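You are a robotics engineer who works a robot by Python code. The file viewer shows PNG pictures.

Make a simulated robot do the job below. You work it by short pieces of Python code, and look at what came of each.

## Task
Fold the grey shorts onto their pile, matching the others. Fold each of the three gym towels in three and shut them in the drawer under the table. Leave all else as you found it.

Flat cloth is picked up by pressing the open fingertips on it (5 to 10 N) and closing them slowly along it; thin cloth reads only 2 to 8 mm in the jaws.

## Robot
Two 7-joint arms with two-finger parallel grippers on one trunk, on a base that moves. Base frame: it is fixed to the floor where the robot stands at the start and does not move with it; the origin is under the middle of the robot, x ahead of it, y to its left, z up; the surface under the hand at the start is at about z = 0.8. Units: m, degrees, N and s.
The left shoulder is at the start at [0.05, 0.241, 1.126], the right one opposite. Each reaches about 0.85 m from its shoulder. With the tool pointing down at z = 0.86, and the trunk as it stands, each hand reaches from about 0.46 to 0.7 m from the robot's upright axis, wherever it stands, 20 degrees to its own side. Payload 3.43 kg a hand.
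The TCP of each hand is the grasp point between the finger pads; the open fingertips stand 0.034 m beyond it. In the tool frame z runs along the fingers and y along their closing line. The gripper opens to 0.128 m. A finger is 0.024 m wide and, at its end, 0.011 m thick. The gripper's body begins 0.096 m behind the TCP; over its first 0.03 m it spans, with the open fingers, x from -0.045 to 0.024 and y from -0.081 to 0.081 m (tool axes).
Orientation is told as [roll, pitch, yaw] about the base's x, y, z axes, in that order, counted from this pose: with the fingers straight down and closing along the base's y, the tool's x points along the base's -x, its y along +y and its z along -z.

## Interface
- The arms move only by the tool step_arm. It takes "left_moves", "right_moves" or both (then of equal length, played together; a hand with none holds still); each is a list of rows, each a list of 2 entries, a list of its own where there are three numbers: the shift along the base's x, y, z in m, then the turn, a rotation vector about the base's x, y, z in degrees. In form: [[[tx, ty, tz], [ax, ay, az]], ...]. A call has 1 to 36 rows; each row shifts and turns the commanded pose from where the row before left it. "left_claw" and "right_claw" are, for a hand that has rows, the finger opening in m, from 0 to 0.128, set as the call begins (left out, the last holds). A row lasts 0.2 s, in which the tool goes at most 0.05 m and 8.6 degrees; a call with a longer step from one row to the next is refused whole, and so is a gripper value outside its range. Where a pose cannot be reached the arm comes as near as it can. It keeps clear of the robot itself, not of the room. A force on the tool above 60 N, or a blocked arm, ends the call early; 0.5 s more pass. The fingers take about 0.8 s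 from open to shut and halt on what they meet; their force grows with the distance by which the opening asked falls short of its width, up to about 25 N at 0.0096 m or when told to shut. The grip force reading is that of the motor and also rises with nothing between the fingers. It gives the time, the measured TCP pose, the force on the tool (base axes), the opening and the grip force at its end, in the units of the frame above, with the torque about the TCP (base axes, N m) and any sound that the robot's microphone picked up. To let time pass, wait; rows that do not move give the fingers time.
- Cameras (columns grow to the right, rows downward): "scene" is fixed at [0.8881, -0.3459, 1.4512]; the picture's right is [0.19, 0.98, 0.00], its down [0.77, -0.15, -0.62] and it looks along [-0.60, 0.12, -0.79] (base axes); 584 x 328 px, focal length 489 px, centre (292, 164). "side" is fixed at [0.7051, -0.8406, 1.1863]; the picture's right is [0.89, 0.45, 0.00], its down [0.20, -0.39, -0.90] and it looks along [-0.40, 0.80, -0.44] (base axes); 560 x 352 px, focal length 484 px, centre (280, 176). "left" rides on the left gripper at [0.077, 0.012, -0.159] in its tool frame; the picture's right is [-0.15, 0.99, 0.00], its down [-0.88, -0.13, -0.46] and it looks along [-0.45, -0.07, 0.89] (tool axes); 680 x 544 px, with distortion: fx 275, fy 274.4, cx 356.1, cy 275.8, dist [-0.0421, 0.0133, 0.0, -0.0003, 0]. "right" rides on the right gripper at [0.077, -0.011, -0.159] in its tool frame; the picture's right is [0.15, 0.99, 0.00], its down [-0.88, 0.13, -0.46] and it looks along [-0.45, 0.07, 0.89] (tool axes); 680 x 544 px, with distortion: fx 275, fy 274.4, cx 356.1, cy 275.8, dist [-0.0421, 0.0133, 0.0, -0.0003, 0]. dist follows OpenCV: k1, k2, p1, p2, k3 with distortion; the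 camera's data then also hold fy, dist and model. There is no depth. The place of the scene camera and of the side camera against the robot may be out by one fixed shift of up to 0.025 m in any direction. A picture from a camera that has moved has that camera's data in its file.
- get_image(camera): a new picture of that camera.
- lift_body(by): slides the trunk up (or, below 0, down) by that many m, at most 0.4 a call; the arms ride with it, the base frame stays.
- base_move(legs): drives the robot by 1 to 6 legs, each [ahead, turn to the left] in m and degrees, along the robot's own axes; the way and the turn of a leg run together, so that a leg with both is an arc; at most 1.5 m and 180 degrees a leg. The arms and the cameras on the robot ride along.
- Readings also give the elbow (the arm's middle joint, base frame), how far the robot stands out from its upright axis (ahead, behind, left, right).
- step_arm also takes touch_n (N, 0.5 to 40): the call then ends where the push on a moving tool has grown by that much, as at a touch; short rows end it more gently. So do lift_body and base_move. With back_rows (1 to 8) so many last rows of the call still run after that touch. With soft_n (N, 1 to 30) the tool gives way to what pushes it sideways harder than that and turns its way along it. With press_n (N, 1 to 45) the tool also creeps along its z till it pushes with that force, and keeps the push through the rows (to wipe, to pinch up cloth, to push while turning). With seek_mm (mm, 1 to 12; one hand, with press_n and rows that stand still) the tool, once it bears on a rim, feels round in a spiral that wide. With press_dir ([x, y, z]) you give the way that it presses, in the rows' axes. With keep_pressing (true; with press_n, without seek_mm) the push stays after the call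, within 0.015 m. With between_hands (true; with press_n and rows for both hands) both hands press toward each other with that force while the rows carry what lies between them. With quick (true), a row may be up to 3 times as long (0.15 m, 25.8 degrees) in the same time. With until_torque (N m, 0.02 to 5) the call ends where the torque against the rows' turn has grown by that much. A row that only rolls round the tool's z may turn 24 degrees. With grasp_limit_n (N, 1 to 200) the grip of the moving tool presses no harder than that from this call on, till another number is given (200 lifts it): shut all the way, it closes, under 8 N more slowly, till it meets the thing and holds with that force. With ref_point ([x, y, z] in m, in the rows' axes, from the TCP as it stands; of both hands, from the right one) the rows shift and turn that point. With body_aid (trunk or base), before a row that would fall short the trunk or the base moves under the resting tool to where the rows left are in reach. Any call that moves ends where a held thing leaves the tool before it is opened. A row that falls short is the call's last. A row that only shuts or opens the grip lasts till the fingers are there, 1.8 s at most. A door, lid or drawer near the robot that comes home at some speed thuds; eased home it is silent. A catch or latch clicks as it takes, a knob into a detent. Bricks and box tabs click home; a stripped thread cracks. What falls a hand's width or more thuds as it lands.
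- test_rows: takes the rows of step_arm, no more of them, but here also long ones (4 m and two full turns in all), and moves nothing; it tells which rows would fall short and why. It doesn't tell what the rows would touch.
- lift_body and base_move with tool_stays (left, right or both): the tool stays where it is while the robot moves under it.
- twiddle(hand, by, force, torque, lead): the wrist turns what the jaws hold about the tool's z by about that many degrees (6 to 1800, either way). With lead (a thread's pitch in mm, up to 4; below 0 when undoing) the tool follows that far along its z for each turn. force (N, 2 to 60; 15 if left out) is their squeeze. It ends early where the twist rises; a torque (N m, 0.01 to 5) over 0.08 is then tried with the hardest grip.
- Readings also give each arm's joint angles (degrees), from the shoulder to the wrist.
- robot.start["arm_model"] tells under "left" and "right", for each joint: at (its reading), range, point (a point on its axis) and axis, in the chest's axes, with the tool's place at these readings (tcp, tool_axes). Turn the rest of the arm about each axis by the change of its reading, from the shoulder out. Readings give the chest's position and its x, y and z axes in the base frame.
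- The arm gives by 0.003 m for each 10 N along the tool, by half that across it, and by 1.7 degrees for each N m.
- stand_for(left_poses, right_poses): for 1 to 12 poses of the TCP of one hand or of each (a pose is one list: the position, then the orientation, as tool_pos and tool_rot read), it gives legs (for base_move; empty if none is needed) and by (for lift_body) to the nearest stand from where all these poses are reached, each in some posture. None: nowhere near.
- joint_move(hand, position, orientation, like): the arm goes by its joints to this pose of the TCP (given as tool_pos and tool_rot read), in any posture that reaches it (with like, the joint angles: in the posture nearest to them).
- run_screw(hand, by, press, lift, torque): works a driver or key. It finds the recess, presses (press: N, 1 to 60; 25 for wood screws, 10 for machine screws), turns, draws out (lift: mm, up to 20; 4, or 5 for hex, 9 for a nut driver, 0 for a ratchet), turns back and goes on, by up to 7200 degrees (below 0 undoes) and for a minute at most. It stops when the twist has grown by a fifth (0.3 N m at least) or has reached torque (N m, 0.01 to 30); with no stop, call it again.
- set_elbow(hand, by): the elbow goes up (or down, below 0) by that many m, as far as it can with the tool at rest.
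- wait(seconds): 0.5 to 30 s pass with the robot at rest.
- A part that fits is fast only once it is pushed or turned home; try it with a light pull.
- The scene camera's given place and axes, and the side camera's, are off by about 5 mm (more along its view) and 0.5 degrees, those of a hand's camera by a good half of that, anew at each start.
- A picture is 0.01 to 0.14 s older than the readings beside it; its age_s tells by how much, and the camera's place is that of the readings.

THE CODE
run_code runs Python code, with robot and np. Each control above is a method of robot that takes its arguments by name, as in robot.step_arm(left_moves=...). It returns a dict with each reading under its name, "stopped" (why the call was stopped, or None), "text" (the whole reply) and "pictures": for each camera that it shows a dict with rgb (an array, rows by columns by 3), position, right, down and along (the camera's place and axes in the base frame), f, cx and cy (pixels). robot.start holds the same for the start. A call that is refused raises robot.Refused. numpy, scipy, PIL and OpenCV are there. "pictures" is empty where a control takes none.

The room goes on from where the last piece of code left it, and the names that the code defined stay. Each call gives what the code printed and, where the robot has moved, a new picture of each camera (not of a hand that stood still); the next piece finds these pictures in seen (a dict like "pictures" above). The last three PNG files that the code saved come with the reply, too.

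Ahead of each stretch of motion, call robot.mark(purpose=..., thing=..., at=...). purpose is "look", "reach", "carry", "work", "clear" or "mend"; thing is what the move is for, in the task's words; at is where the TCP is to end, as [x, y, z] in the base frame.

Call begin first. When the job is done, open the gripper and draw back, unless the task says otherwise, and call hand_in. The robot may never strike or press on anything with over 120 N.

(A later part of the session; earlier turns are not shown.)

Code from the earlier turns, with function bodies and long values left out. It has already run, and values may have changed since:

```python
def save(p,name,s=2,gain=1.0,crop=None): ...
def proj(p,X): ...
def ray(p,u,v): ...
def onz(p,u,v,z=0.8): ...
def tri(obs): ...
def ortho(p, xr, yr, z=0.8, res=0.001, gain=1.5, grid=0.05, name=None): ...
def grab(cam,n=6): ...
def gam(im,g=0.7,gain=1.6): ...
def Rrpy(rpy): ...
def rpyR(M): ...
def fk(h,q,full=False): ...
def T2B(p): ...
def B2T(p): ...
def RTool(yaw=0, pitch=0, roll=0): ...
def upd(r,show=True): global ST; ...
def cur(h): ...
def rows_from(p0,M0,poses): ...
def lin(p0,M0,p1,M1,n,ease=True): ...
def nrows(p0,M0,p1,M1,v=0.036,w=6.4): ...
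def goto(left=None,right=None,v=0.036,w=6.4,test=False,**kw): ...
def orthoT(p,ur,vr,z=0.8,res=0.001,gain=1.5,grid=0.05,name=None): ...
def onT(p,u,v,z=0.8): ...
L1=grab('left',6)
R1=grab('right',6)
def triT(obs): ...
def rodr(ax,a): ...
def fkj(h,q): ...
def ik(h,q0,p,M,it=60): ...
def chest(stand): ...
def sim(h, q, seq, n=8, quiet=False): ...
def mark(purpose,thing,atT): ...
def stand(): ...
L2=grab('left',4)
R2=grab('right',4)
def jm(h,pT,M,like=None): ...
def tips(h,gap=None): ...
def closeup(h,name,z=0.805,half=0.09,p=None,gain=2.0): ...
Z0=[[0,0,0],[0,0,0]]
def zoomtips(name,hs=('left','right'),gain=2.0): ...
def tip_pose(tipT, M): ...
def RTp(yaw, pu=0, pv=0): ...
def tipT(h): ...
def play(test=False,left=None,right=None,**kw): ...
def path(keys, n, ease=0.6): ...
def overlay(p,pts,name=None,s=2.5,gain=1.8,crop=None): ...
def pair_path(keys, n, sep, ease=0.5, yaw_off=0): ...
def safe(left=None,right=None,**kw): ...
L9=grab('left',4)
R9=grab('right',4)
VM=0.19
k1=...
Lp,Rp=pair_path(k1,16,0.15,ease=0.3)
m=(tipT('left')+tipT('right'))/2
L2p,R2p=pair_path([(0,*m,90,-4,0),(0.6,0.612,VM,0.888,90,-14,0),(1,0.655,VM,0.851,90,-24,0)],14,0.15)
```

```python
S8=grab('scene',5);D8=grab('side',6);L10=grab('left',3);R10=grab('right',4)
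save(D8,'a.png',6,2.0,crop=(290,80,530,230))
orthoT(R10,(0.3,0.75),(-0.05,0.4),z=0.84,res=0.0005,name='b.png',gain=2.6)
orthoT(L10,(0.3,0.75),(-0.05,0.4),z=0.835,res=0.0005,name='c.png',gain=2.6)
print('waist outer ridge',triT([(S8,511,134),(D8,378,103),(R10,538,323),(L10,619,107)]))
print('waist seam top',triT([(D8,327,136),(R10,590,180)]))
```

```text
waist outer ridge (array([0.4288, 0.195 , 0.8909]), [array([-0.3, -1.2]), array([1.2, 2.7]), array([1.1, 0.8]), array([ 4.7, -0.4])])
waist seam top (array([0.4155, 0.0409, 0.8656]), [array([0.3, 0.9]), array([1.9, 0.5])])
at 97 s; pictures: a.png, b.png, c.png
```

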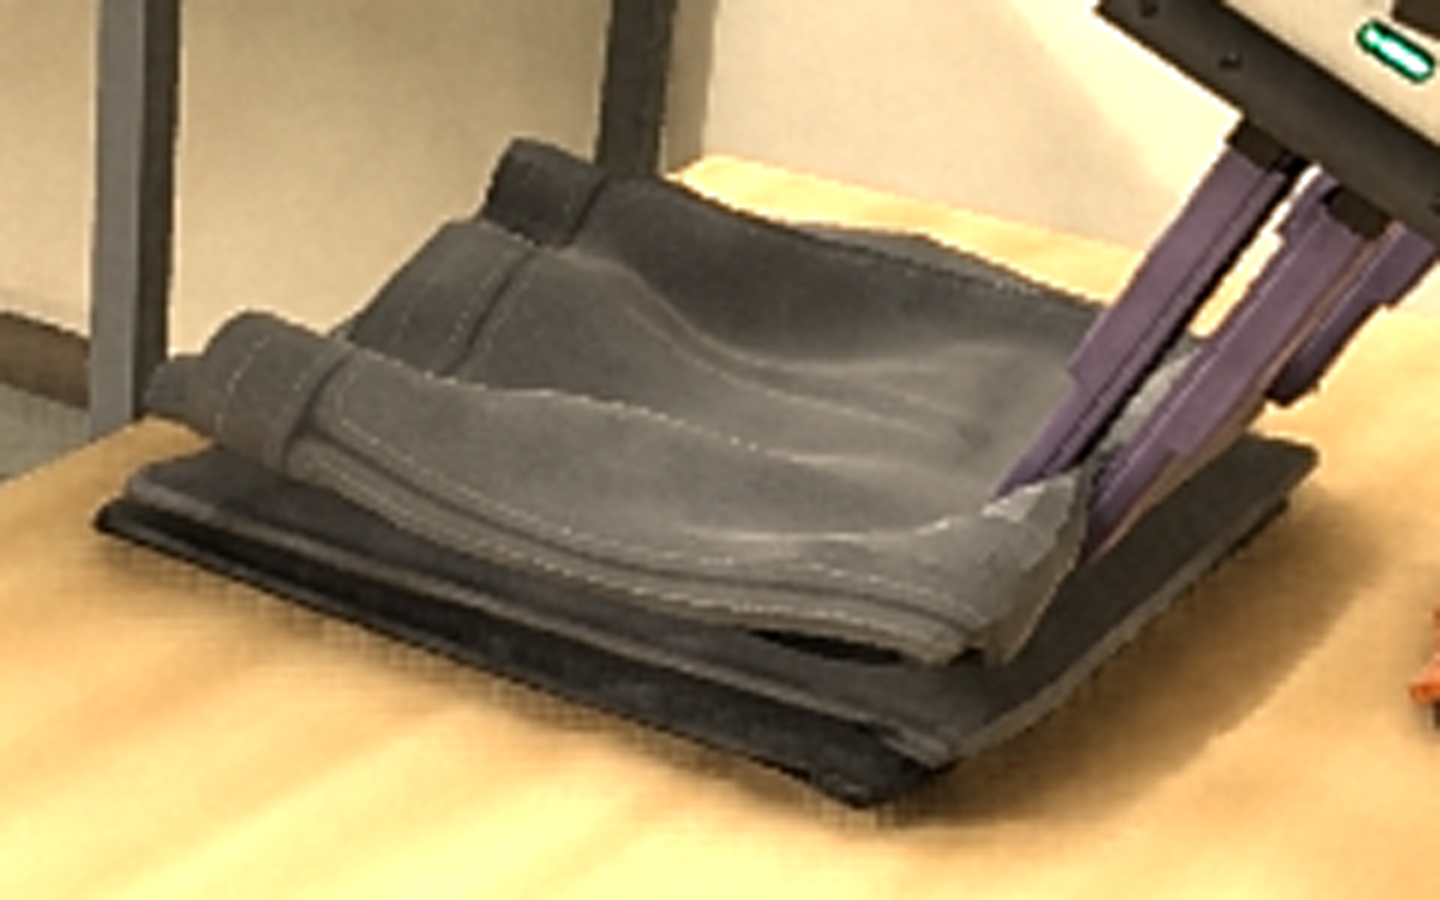

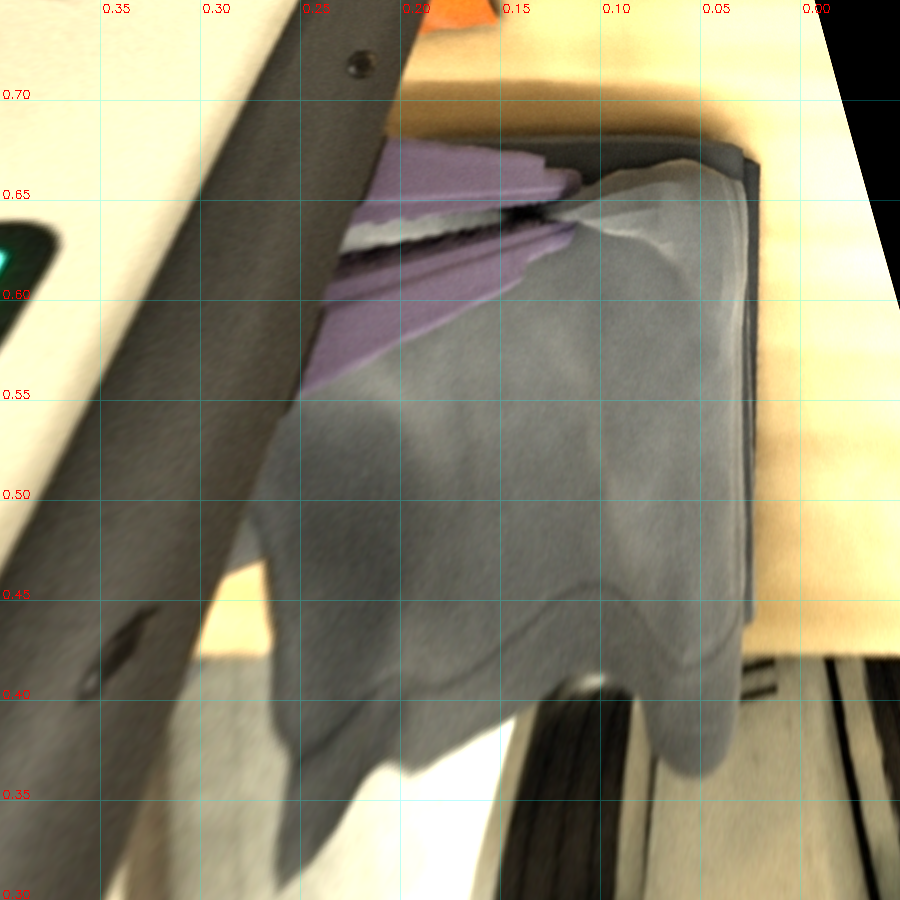

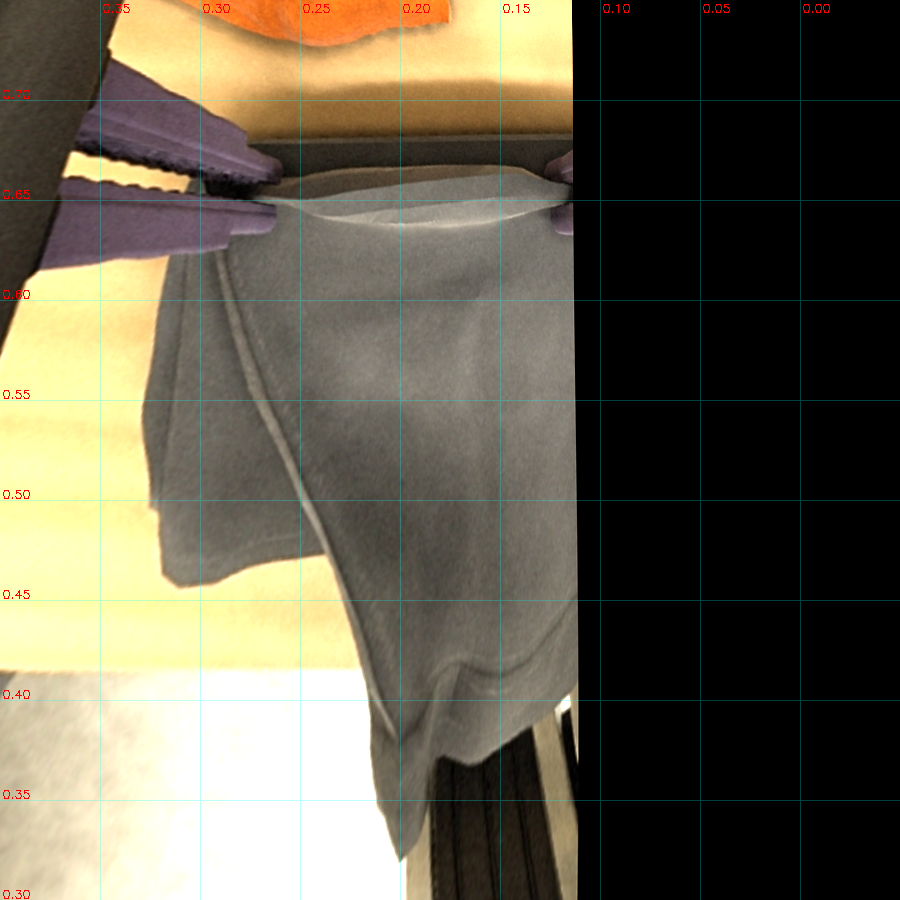

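```python
mark('clear','grey shorts',[0.70,0.115,0.91])
m=(tipT('left')+tipT('right'))/2
Lp,Rp=pair_path([(0,*m,90,-24,0),(0.2,*m,90,-24,0),(0.55,0.675,VM,0.856,90,-8,0),(0.8,0.705,VM,0.86,90,0,0),(1,0.712,VM,0.885,90,2,0)],15,0.15,ease=0.2)
r=safe(Lp,Rp,left_claw=0.032,right_claw=0.032)
D9=grab('side',6);save(D9,'a.png',6,2.0,crop=(290,80,530,230))
```

```text
t=100.4 stopped=None
 left: T[0.7112 0.2642 0.9187] rot[-1.8 -0.1 89.7] F[-1.9 -0.5 -0.6] gap 0.0319 gf 0.1 q[88.3, 19.0, -101.0, 68.4, -88.3, 77.3, -56.1]
 right: T[0.712  0.1139 0.9188] rot[-1.8 -0.3 90.4] F[0.6 0.8 0.3] gap 0.0323 gf 0.0 q[86.7, 11.2, -98.3, 72.1, 88.0, -79.7, -13.7]
 base T[0.197 0.007] hd 15.3 chest z 1.2254 out [0.63, 0.28, 0.39, 0.35] 
 left joints allow a turn about the tool's z of: [110.0, -230.0] | right joints allow a turn about the tool's z of: [180.0, -150.0] | stops so far: 1
at 100 s; pictures: scene, right, left, side, a.png
```

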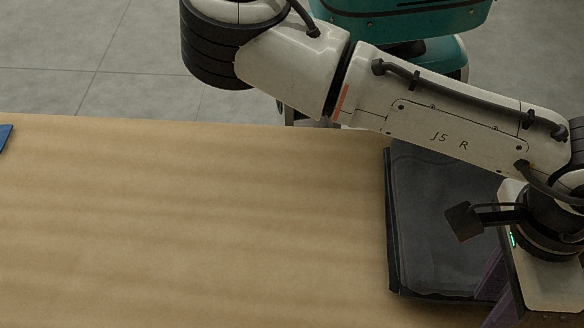

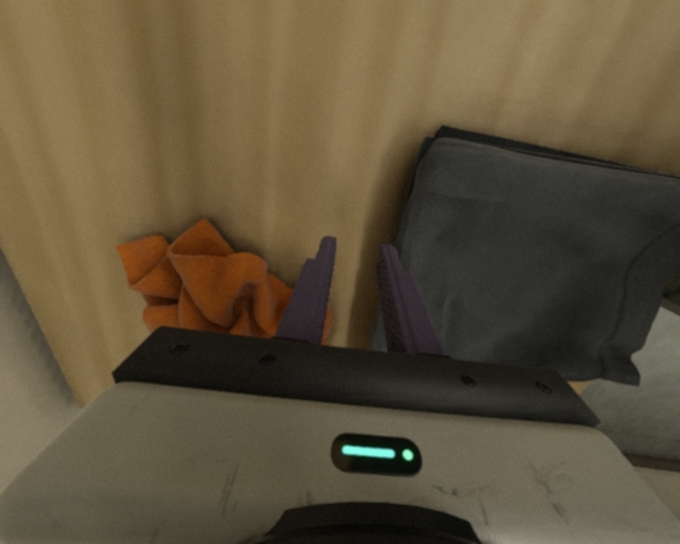

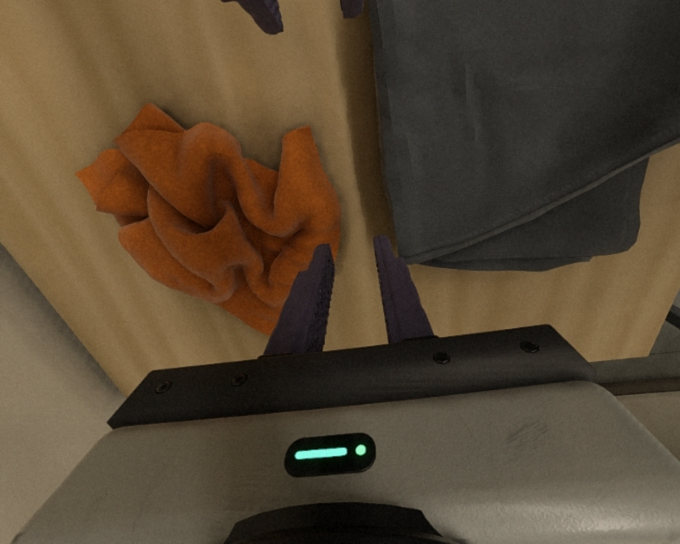

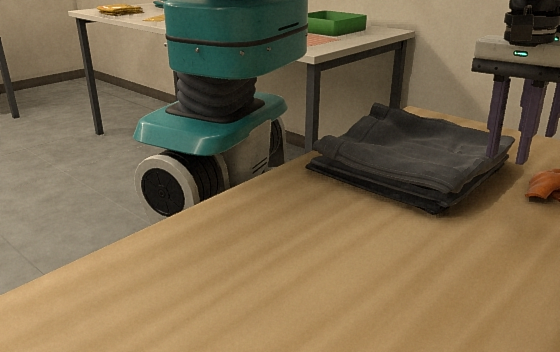

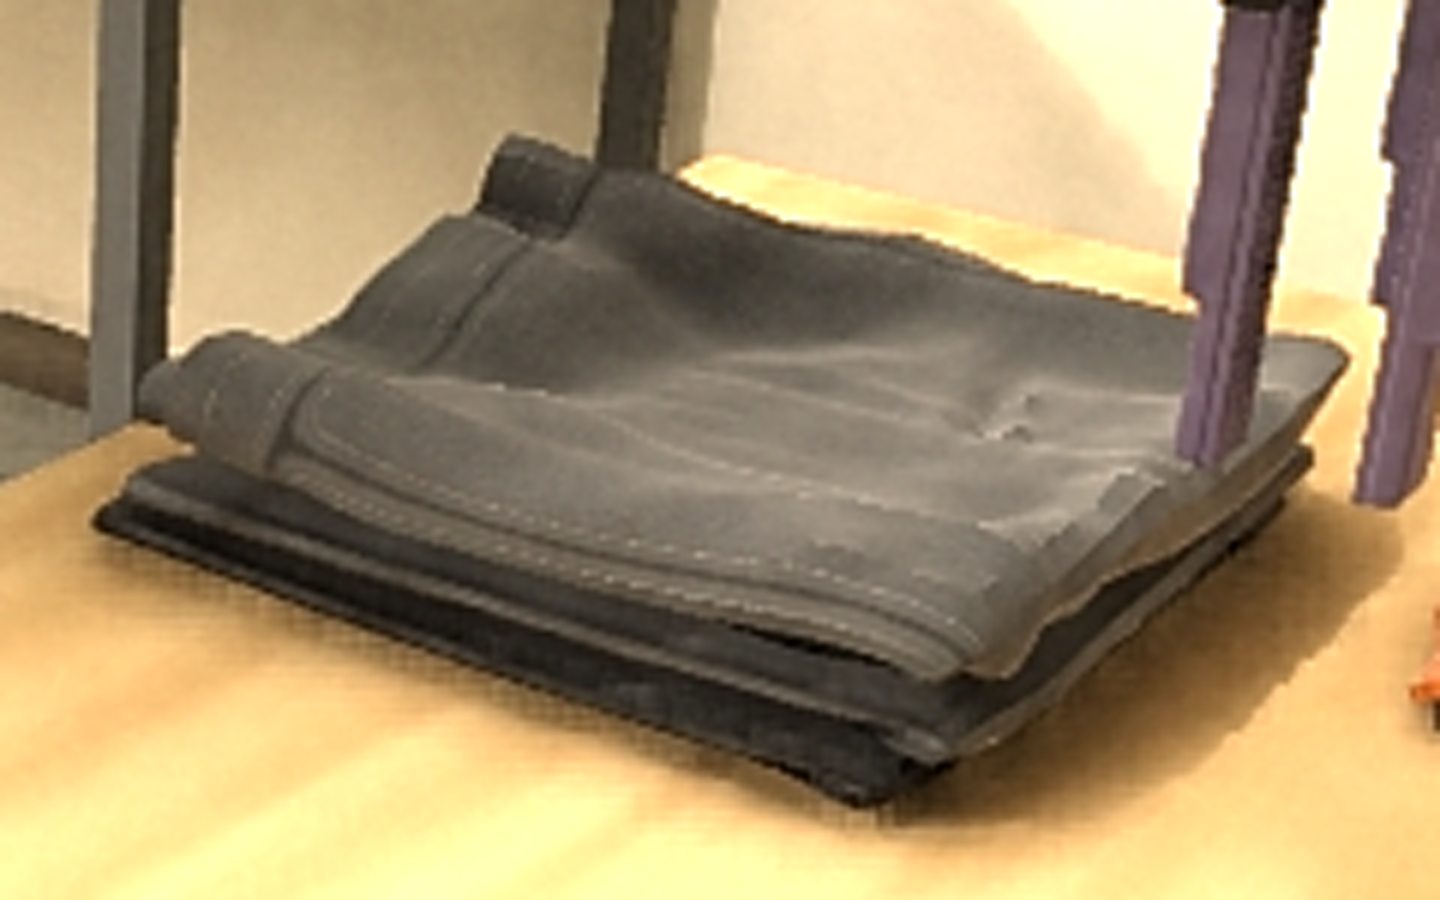

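```python
L11=grab('left',4);R11=grab('right',4)
mark('work','grey shorts',[0.435,0.045,0.87])
m=(tipT('left')+tipT('right'))/2
Lp,Rp=pair_path([(0,*m,90,2,0),(0.35,0.64,0.17,0.92,90,-3,0),(1,0.432,0.117,0.915,90,-15,0)],12,0.147,ease=0.5)
r=safe(Lp,Rp,left_claw=0.012,right_claw=0.012)
D9=grab('side',6);save(D9,'a.png',6,2.0,crop=(290,80,530,230))
zoomtips('b.png')
```

```text
t=103.2 stopped=None
 left: T[0.4404 0.1912 0.9477] rot[14.9  0.2 90.3] F[0.  0.7 0.5] gap 0.012 gf 0.0 q[93.4, 32.6, -103.6, 122.4, -79.3, 82.6, -17.5]
 right: T[0.4403 0.0435 0.9479] rot[14.9  0.4 89.9] F[ 1.5  0.3 -0.1] gap 0.0123 gf 0.0 q[86.9, 22.3, -97.3, 123.4, 96.7, -78.3, 25.0]
 base T[0.197 0.007] hd 15.3 chest z 1.2253 out [0.4, 0.28, 0.46, 0.4] 
 left joints allow a turn about the tool's z of: [150.0, -210.0] | right joints allow a turn about the tool's z of: [150.0, -190.0] | stops so far: 1
at 103 s; pictures: scene, right, left, side, a.png, b.png
```

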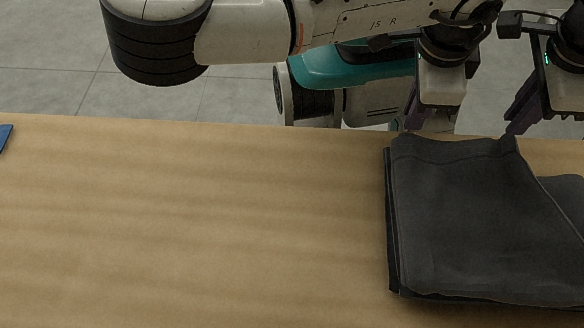

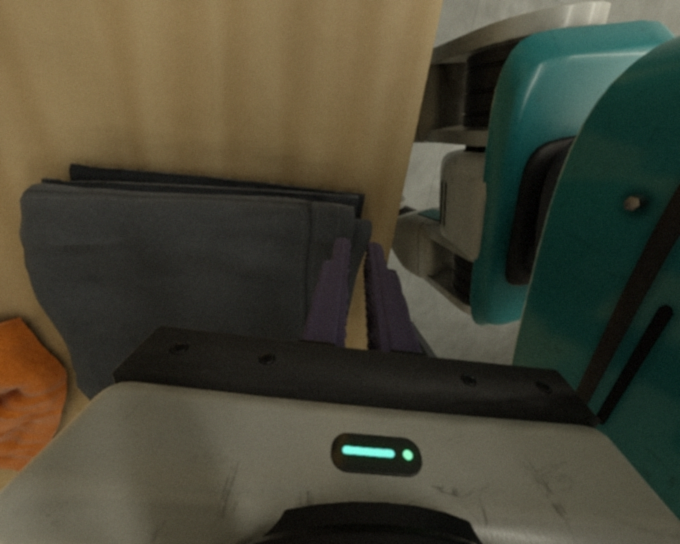

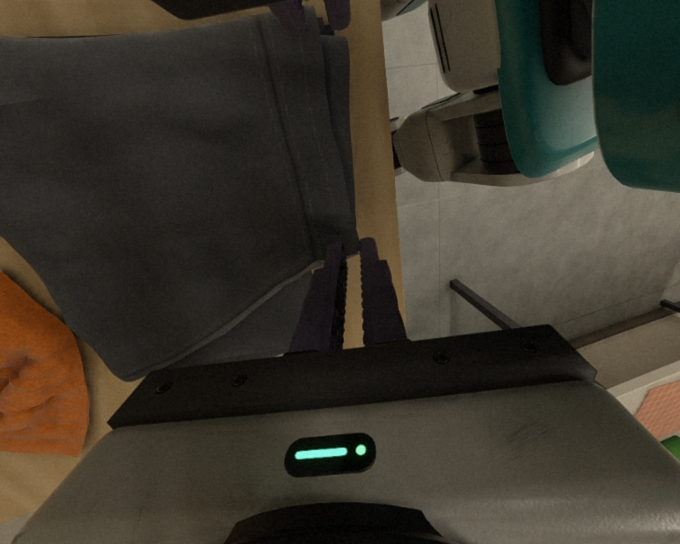

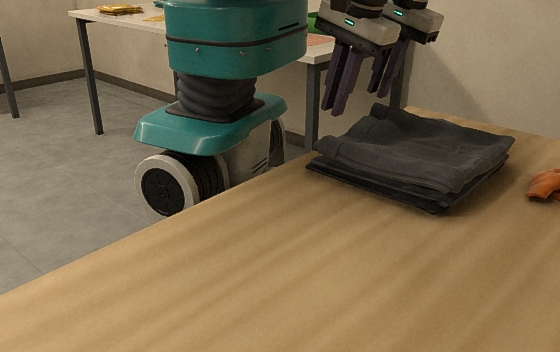

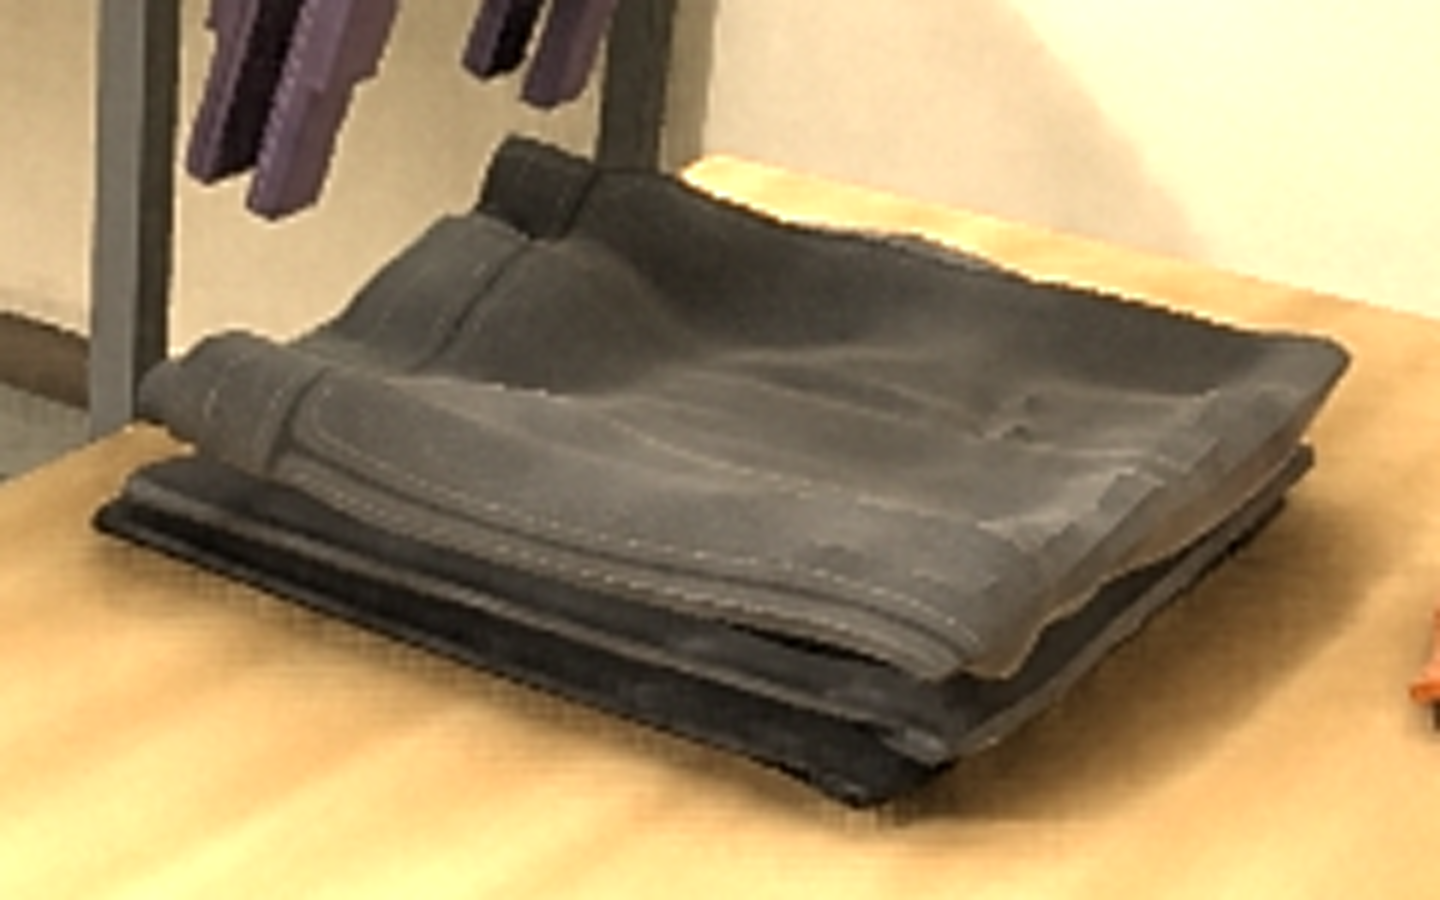

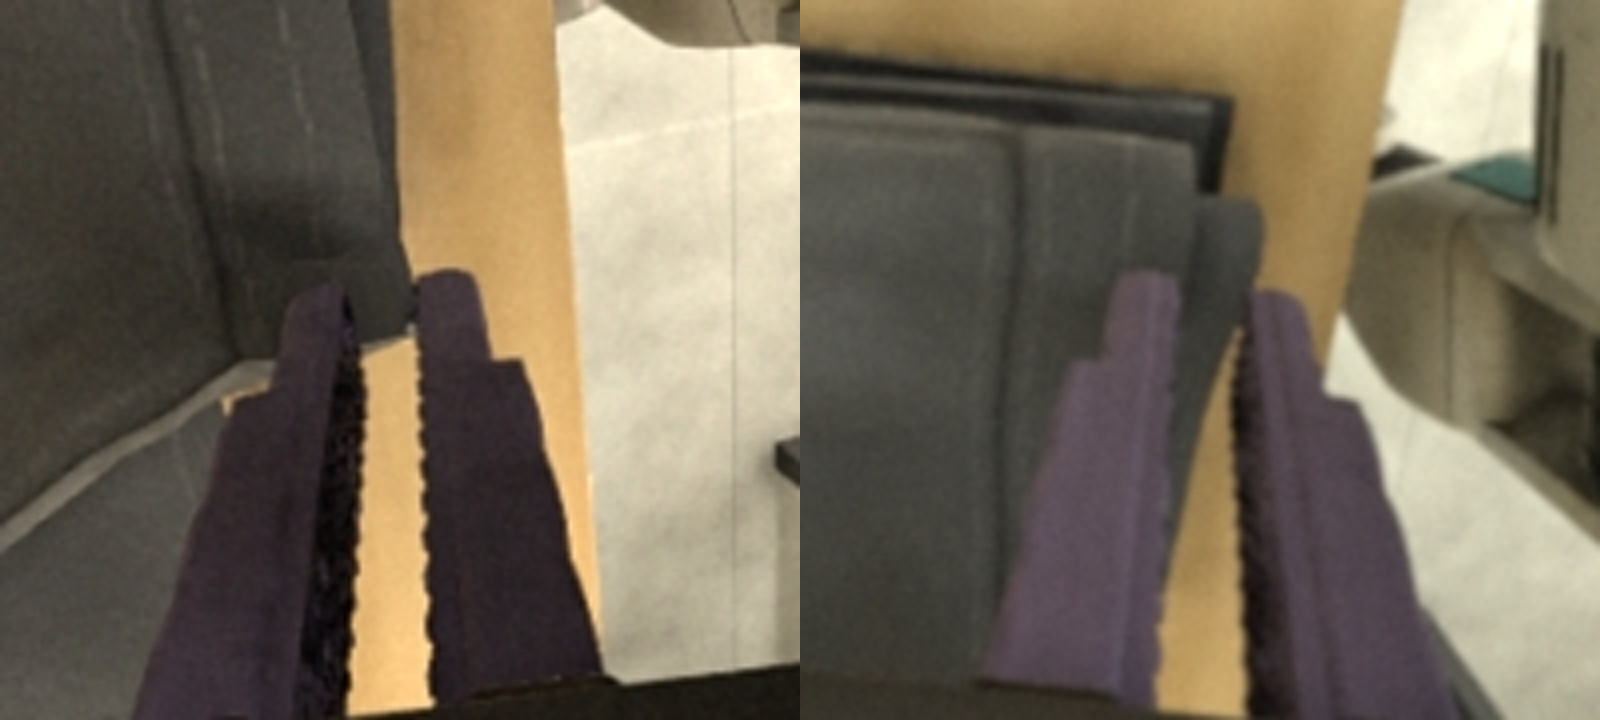

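```python
m=(tipT('left')+tipT('right'))/2
Lp,Rp=pair_path([(0,*m,90,-15,0),(0.4,0.438,0.117,0.885,90,-13,0),(1,0.436,0.117,0.845,90,-12,0)],8,0.148,ease=0.4)
r=safe(Lp,Rp)
r=upd(robot.step_arm(left_moves=[Z0]*8,right_moves=[Z0]*8,press_n=12,press_dir=[0,0,-1]))
D9=grab('side',6);save(D9,'a.png',6,2.0,crop=(290,80,530,230))
```

```text
t=105.1 stopped=None
 left: T[0.4427 0.1912 0.8784] rot[12.  -0.1 89.9] F[-0.1  0.1  0.6] gap 0.012 gf 0.0 q[86.1, 31.1, -109.6, 120.6, -92.3, 76.6, -16.3]
 right: T[0.4433 0.0436 0.8784] rot[12.  -0.1 90.2] F[-0.   0.9  1.5] gap 0.0123 gf 0.3 q[80.3, 21.0, -104.8, 121.0, 83.6, -73.9, 25.4]
 base T[0.197 0.007] hd 15.3 chest z 1.2253 out [0.4, 0.28, 0.45, 0.39] 
 left joints allow a turn about the tool's z of: [150.0, -190.0] | right joints allow a turn about the tool's z of: [150.0, -190.0] | stops so far: 1
t=107.2 stopped=None
 left: T[0.4433 0.1904 0.8632] rot[12.  -0.1 89.9] F[-2.   2.   4.6] gap 0.0118 gf 0.0 q[84.4, 30.5, -110.7, 119.2, -94.3, 75.4, -16.6]
 right: T[0.4431 0.0435 0.8639] rot[12.  -0.1 90.2] F[0.5 0.5 4.4] gap 0.0122 gf 0.1 q[78.7, 20.7, -106.1, 119.9, 81.5, -72.9, 24.9]
 base T[0.197 0.007] hd 15.3 chest z 1.2253 out [0.4, 0.28, 0.45, 0.39] 
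 left joints allow a turn about the tool's z of: [150.0, -190.0] | right joints allow a turn about the tool's z of: [150.0, -190.0] | stops so far: 1
at 109 s; pictures: scene, right, left, side, a.png
```

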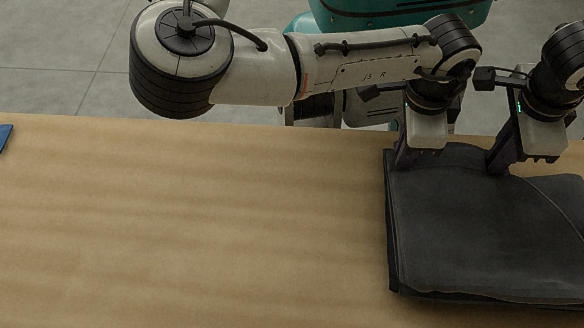

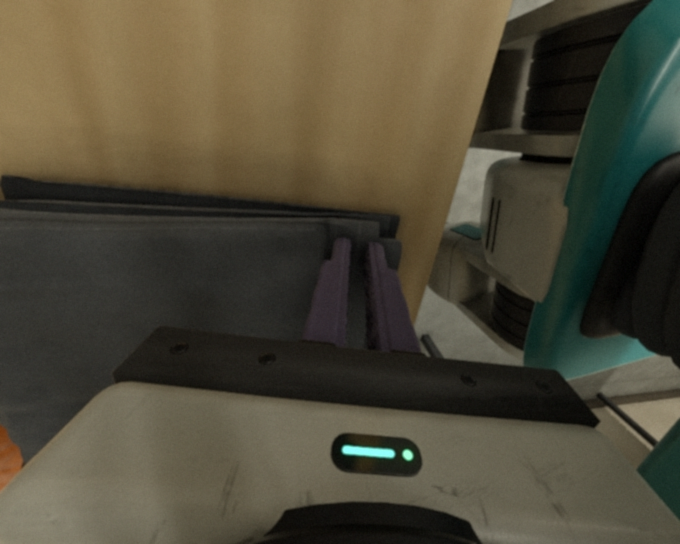

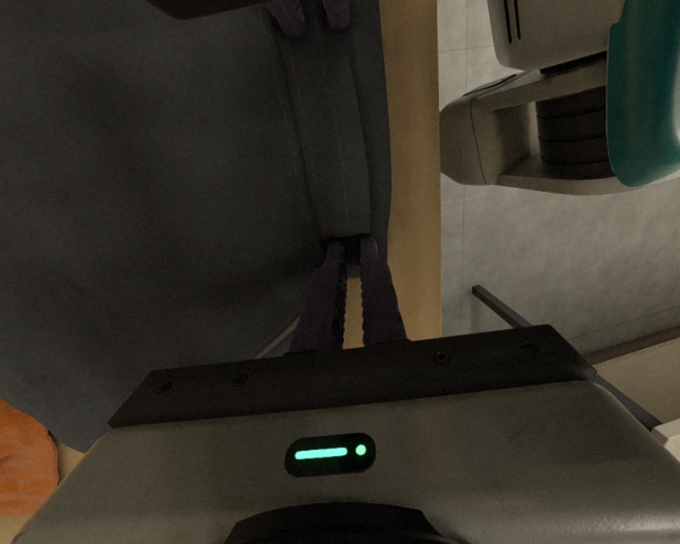

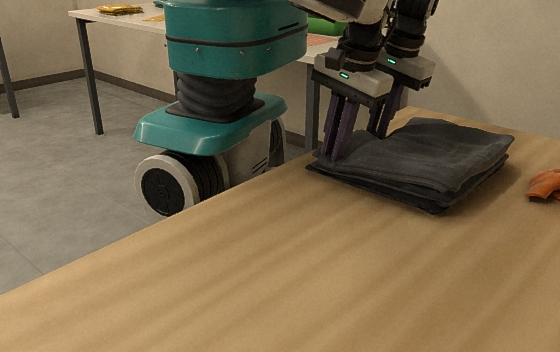

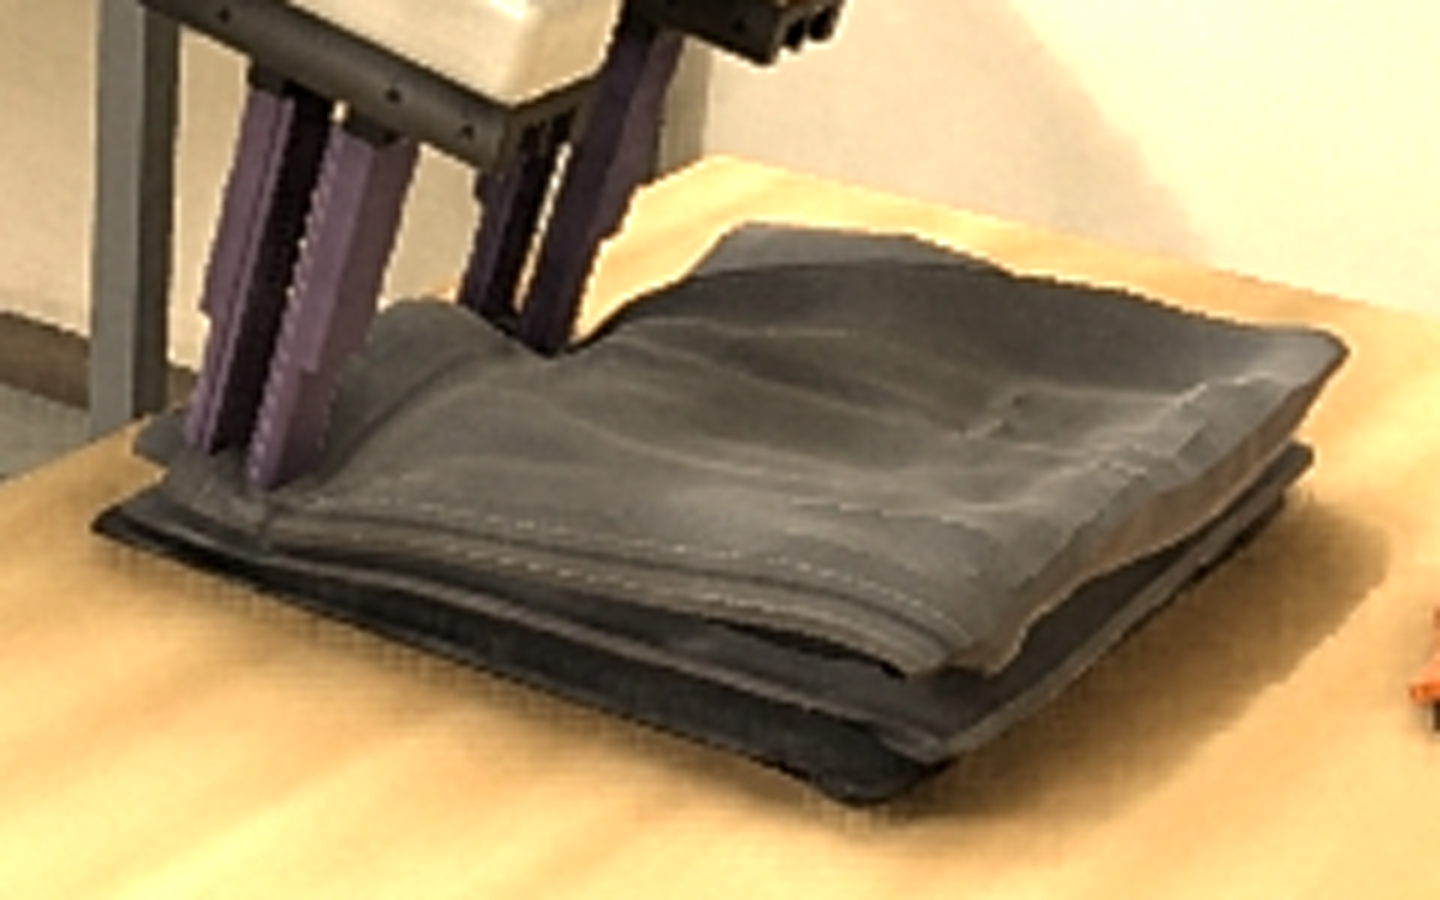

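```python
r=upd(robot.step_arm(left_moves=[Z0]*7,right_moves=[Z0]*7,press_n=14,press_dir=[0,0,-1]))
m=(tipT('left')+tipT('right'))/2
mark('clear','grey shorts',[0.47,0.045,0.97])
Lp,Rp=pair_path([(0,*m,90,-12,0),(0.5,0.44,0.117,0.885,90,-12,0),(1,0.47,0.125,0.935,90,-8,0)],7,0.15,ease=0.4)
r=safe(Lp,Rp)
D9=grab('side',6);save(D9,'a.png',6,2.0,crop=(290,80,530,230))
```

```text
t=110.4 stopped=None
 left: T[0.4437 0.1903 0.8562] rot[11.7 -0.  89.8] F[ 0.1  0.4 13. ] gap 0.0116 gf 0.0 q[83.5, 30.4, -111.1, 118.6, -95.5, 74.7, -16.8]
 right: T[0.4433 0.0439 0.8562] rot[11.8 -0.4 90.2] F[ 0.9 -0.1 11.2] gap 0.012 gf 0.1 q[77.9, 20.7, -106.8, 119.2, 80.3, -72.2, 24.7]
 base T[0.197 0.007] hd 15.3 chest z 1.2254 out [0.4, 0.28, 0.45, 0.39] 
 left joints allow a turn about the tool's z of: [150.0, -190.0] | right joints allow a turn about the tool's z of: [150.0, -190.0] | stops so far: 1
t=112.5 stopped=None
 left: T[0.4742 0.2008 0.9646] rot[ 8.4 -0.1 90.3] F[-2.7  0.  -0.4] gap 0.012 gf 0.2 q[94.9, 34.2, -100.7, 121.7, -82.7, 83.9, -18.8]
 right: T[0.4746 0.0493 0.965 ] rot[ 8.4  0.2 89.9] F[-0.2 -0.5 -0.9] gap 0.0123 gf 0.1 q[89.6, 22.1, -95.0, 122.0, 94.6, -82.5, 24.7]
 base T[0.197 0.007] hd 15.3 chest z 1.2253 out [0.41, 0.28, 0.46, 0.39] 
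 left joints allow a turn about the tool's z of: [150.0, -190.0] | right joints allow a turn about the tool's z of: [150.0, -190.0] | stops so far: 1
at 113 s; pictures: scene, right, left, side, a.png
```

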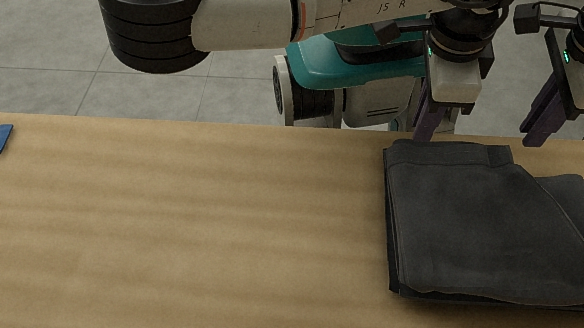

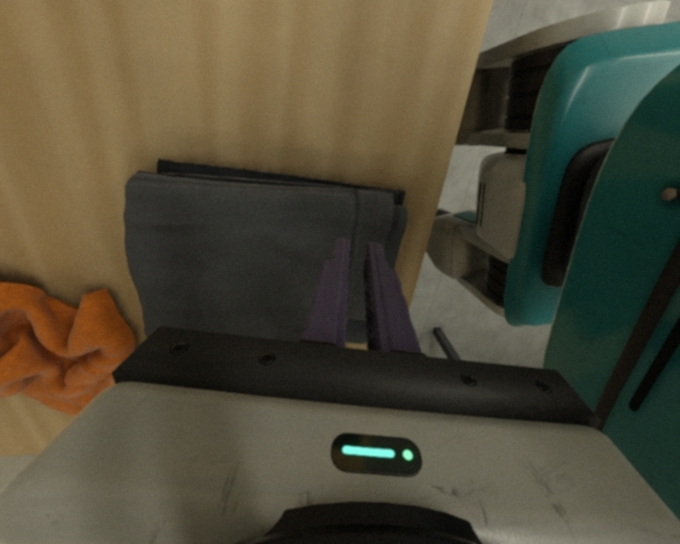

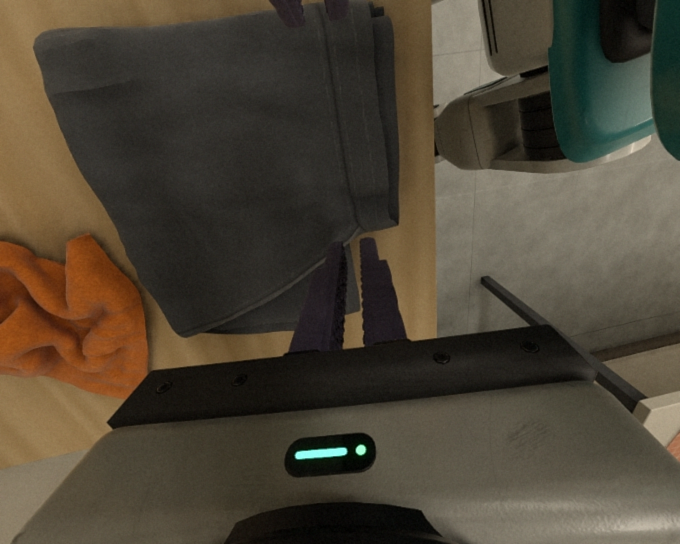

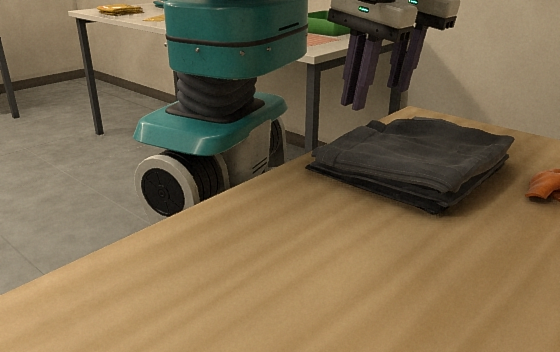

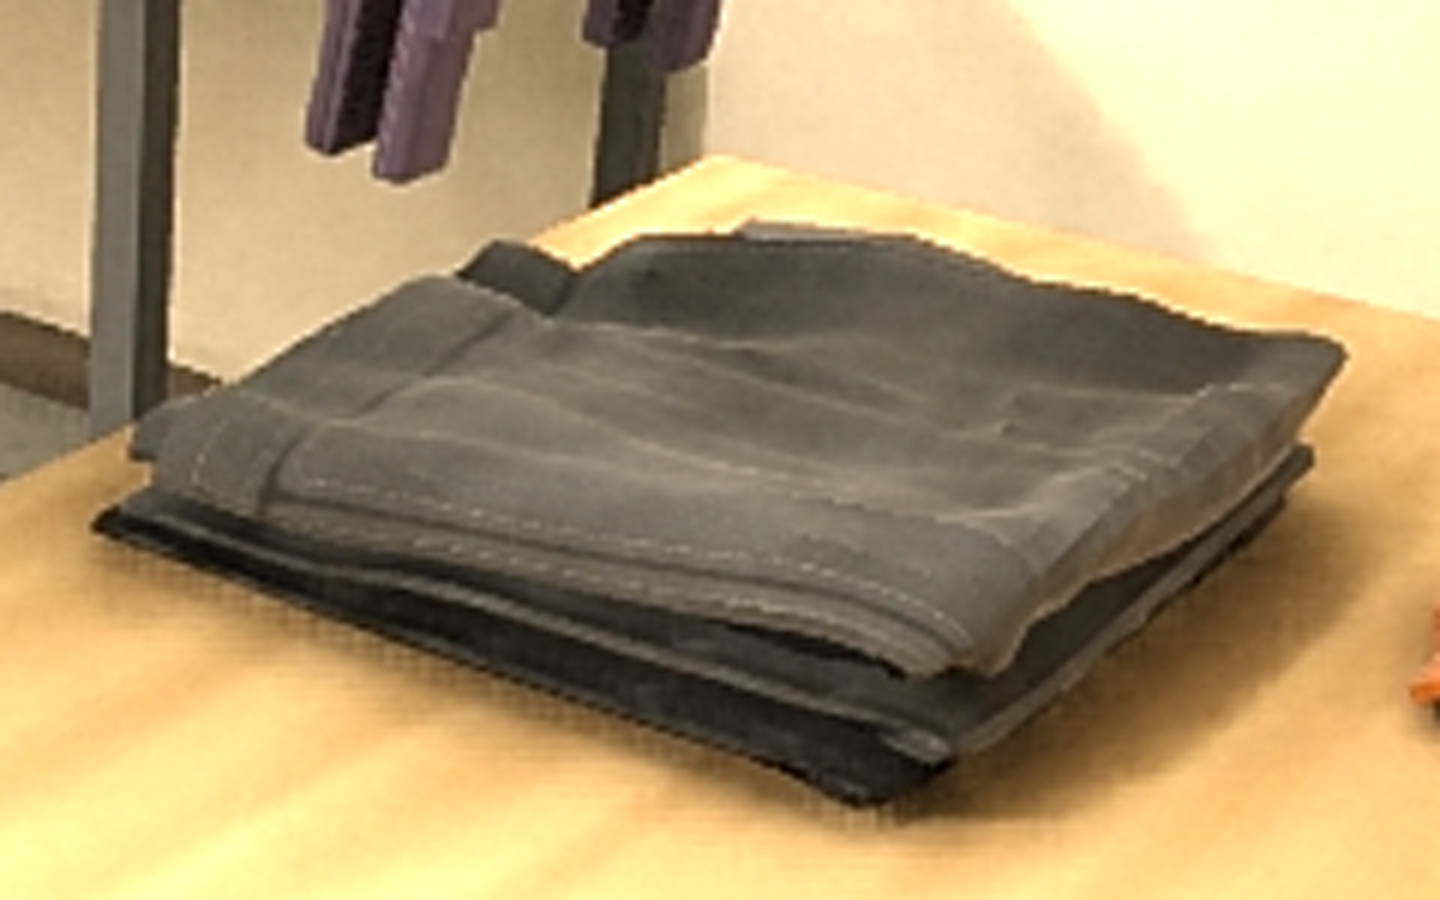

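```python
L12=grab('left',4);R12=grab('right',4);S9=grab('scene',6)
print('fold outer corner',triT([(D9,514.5,138.5),(L12,183,336),(L11,408,264)]))
print('fold seam corner',triT([(D9,457,191),(L12,36,40),(R12,130,178),(S9,404,287)]))
print('waist outer',triT([(D9,373,120.5),(L12,390,226),(S9,508,145)]))
print('hem outer',triT([(D9,414,117),(S9,579,174.5),(L12,358,312)]))
orthoT(L11,(0.68,1.05),(0.08,0.48),z=0.81,res=0.0004,name='a.png',gain=2.0,grid=0.02)
orthoT(L9,(0.68,1.05),(0.08,0.48),z=0.81,res=0.0004,name='b.png',gain=2.0,grid=0.02)
orthoT(L1,(0.68,1.05),(0.08,0.48),z=0.81,res=0.0004,name='c.png',gain=1.8,grid=0.02)
```

```text
fold outer corner (array([0.6692, 0.2931, 0.8543]), [array([ 2.5, -0. ]), array([ 0.9, -0.1]), array([ 3.3, -2.2])])
fold seam corner (array([0.6673, 0.0281, 0.8443]), [array([-0.9,  1.5]), array([ 1. , -0.8]), array([-4.8, -4.6]), array([ 4.3, -1.4])])
waist outer (array([0.4188, 0.2072, 0.8526]), [array([3.4, 0.7]), array([ 5. , -4.8]), array([ 0.7, -0.6])])
hem outer (array([0.4647, 0.3065, 0.8466]), [array([5.1, 0. ]), array([-0.3, -1.9]), array([ 4.8, -5.3])])
at 113 s; pictures: a.png, b.png, c.png
```

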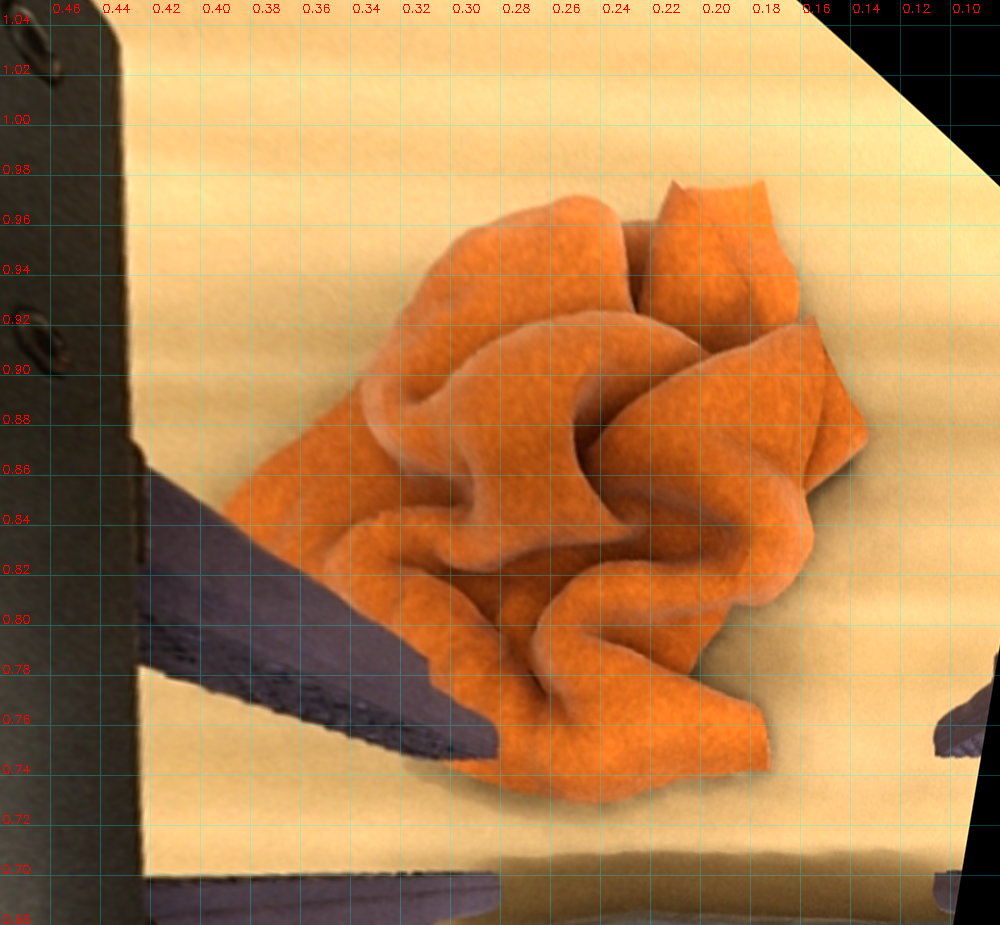

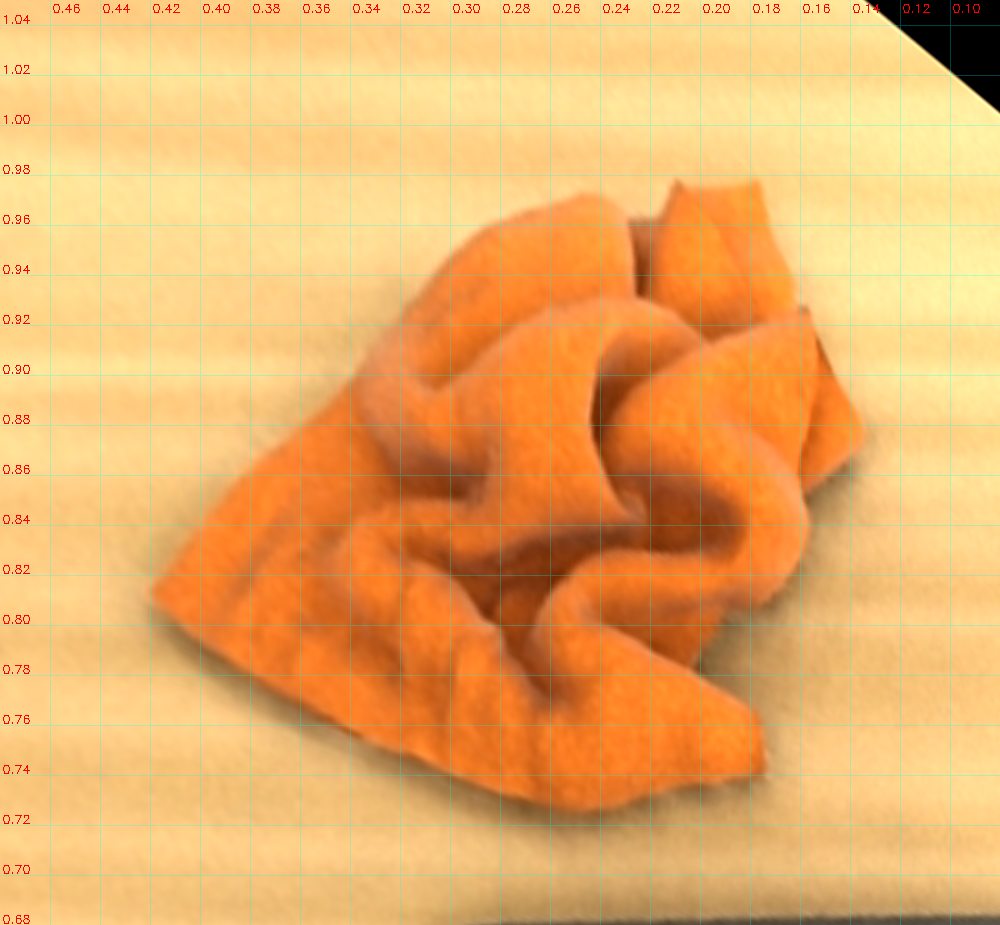

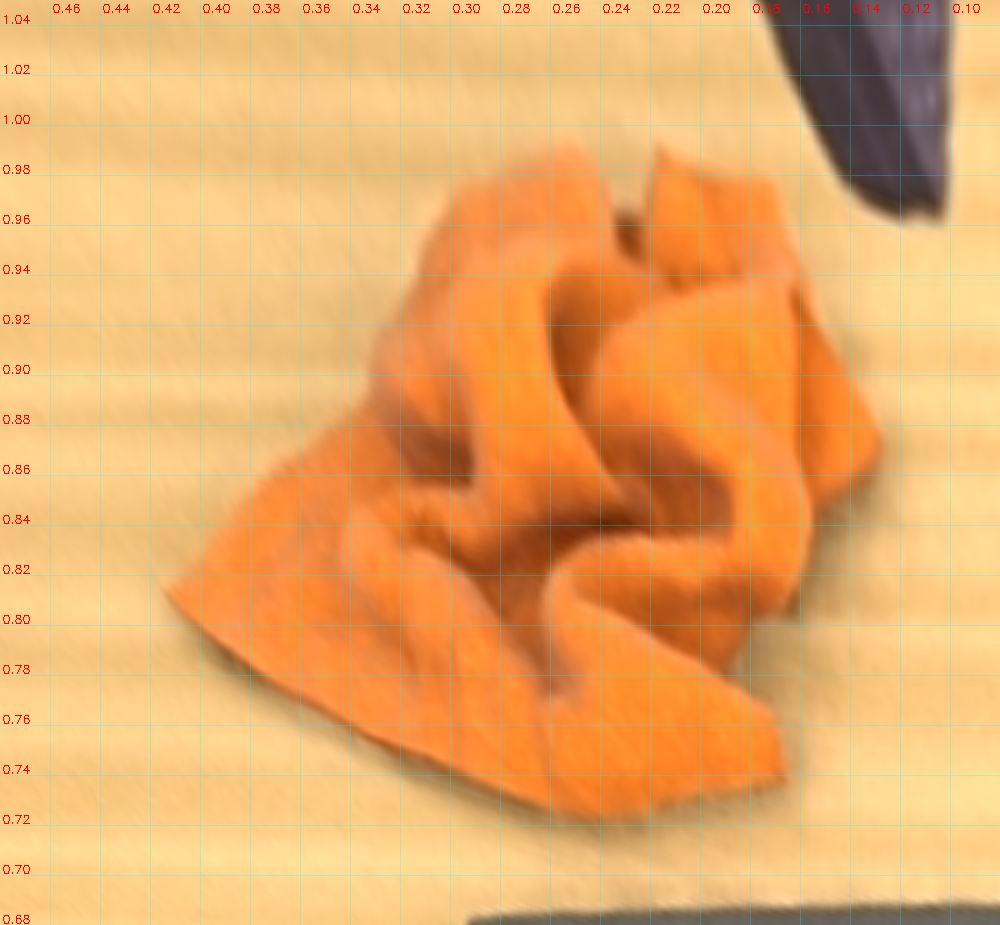

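```python
save(R2,'a.png',6,2.0,crop=(270,85,440,275))
save(L2,'b.png',6,2.2,crop=(0,120,170,300))
save(R1,'c.png',6,2.0,crop=(160,55,330,245))
```

```text
at 113 s; pictures: a.png, b.png, c.png
```

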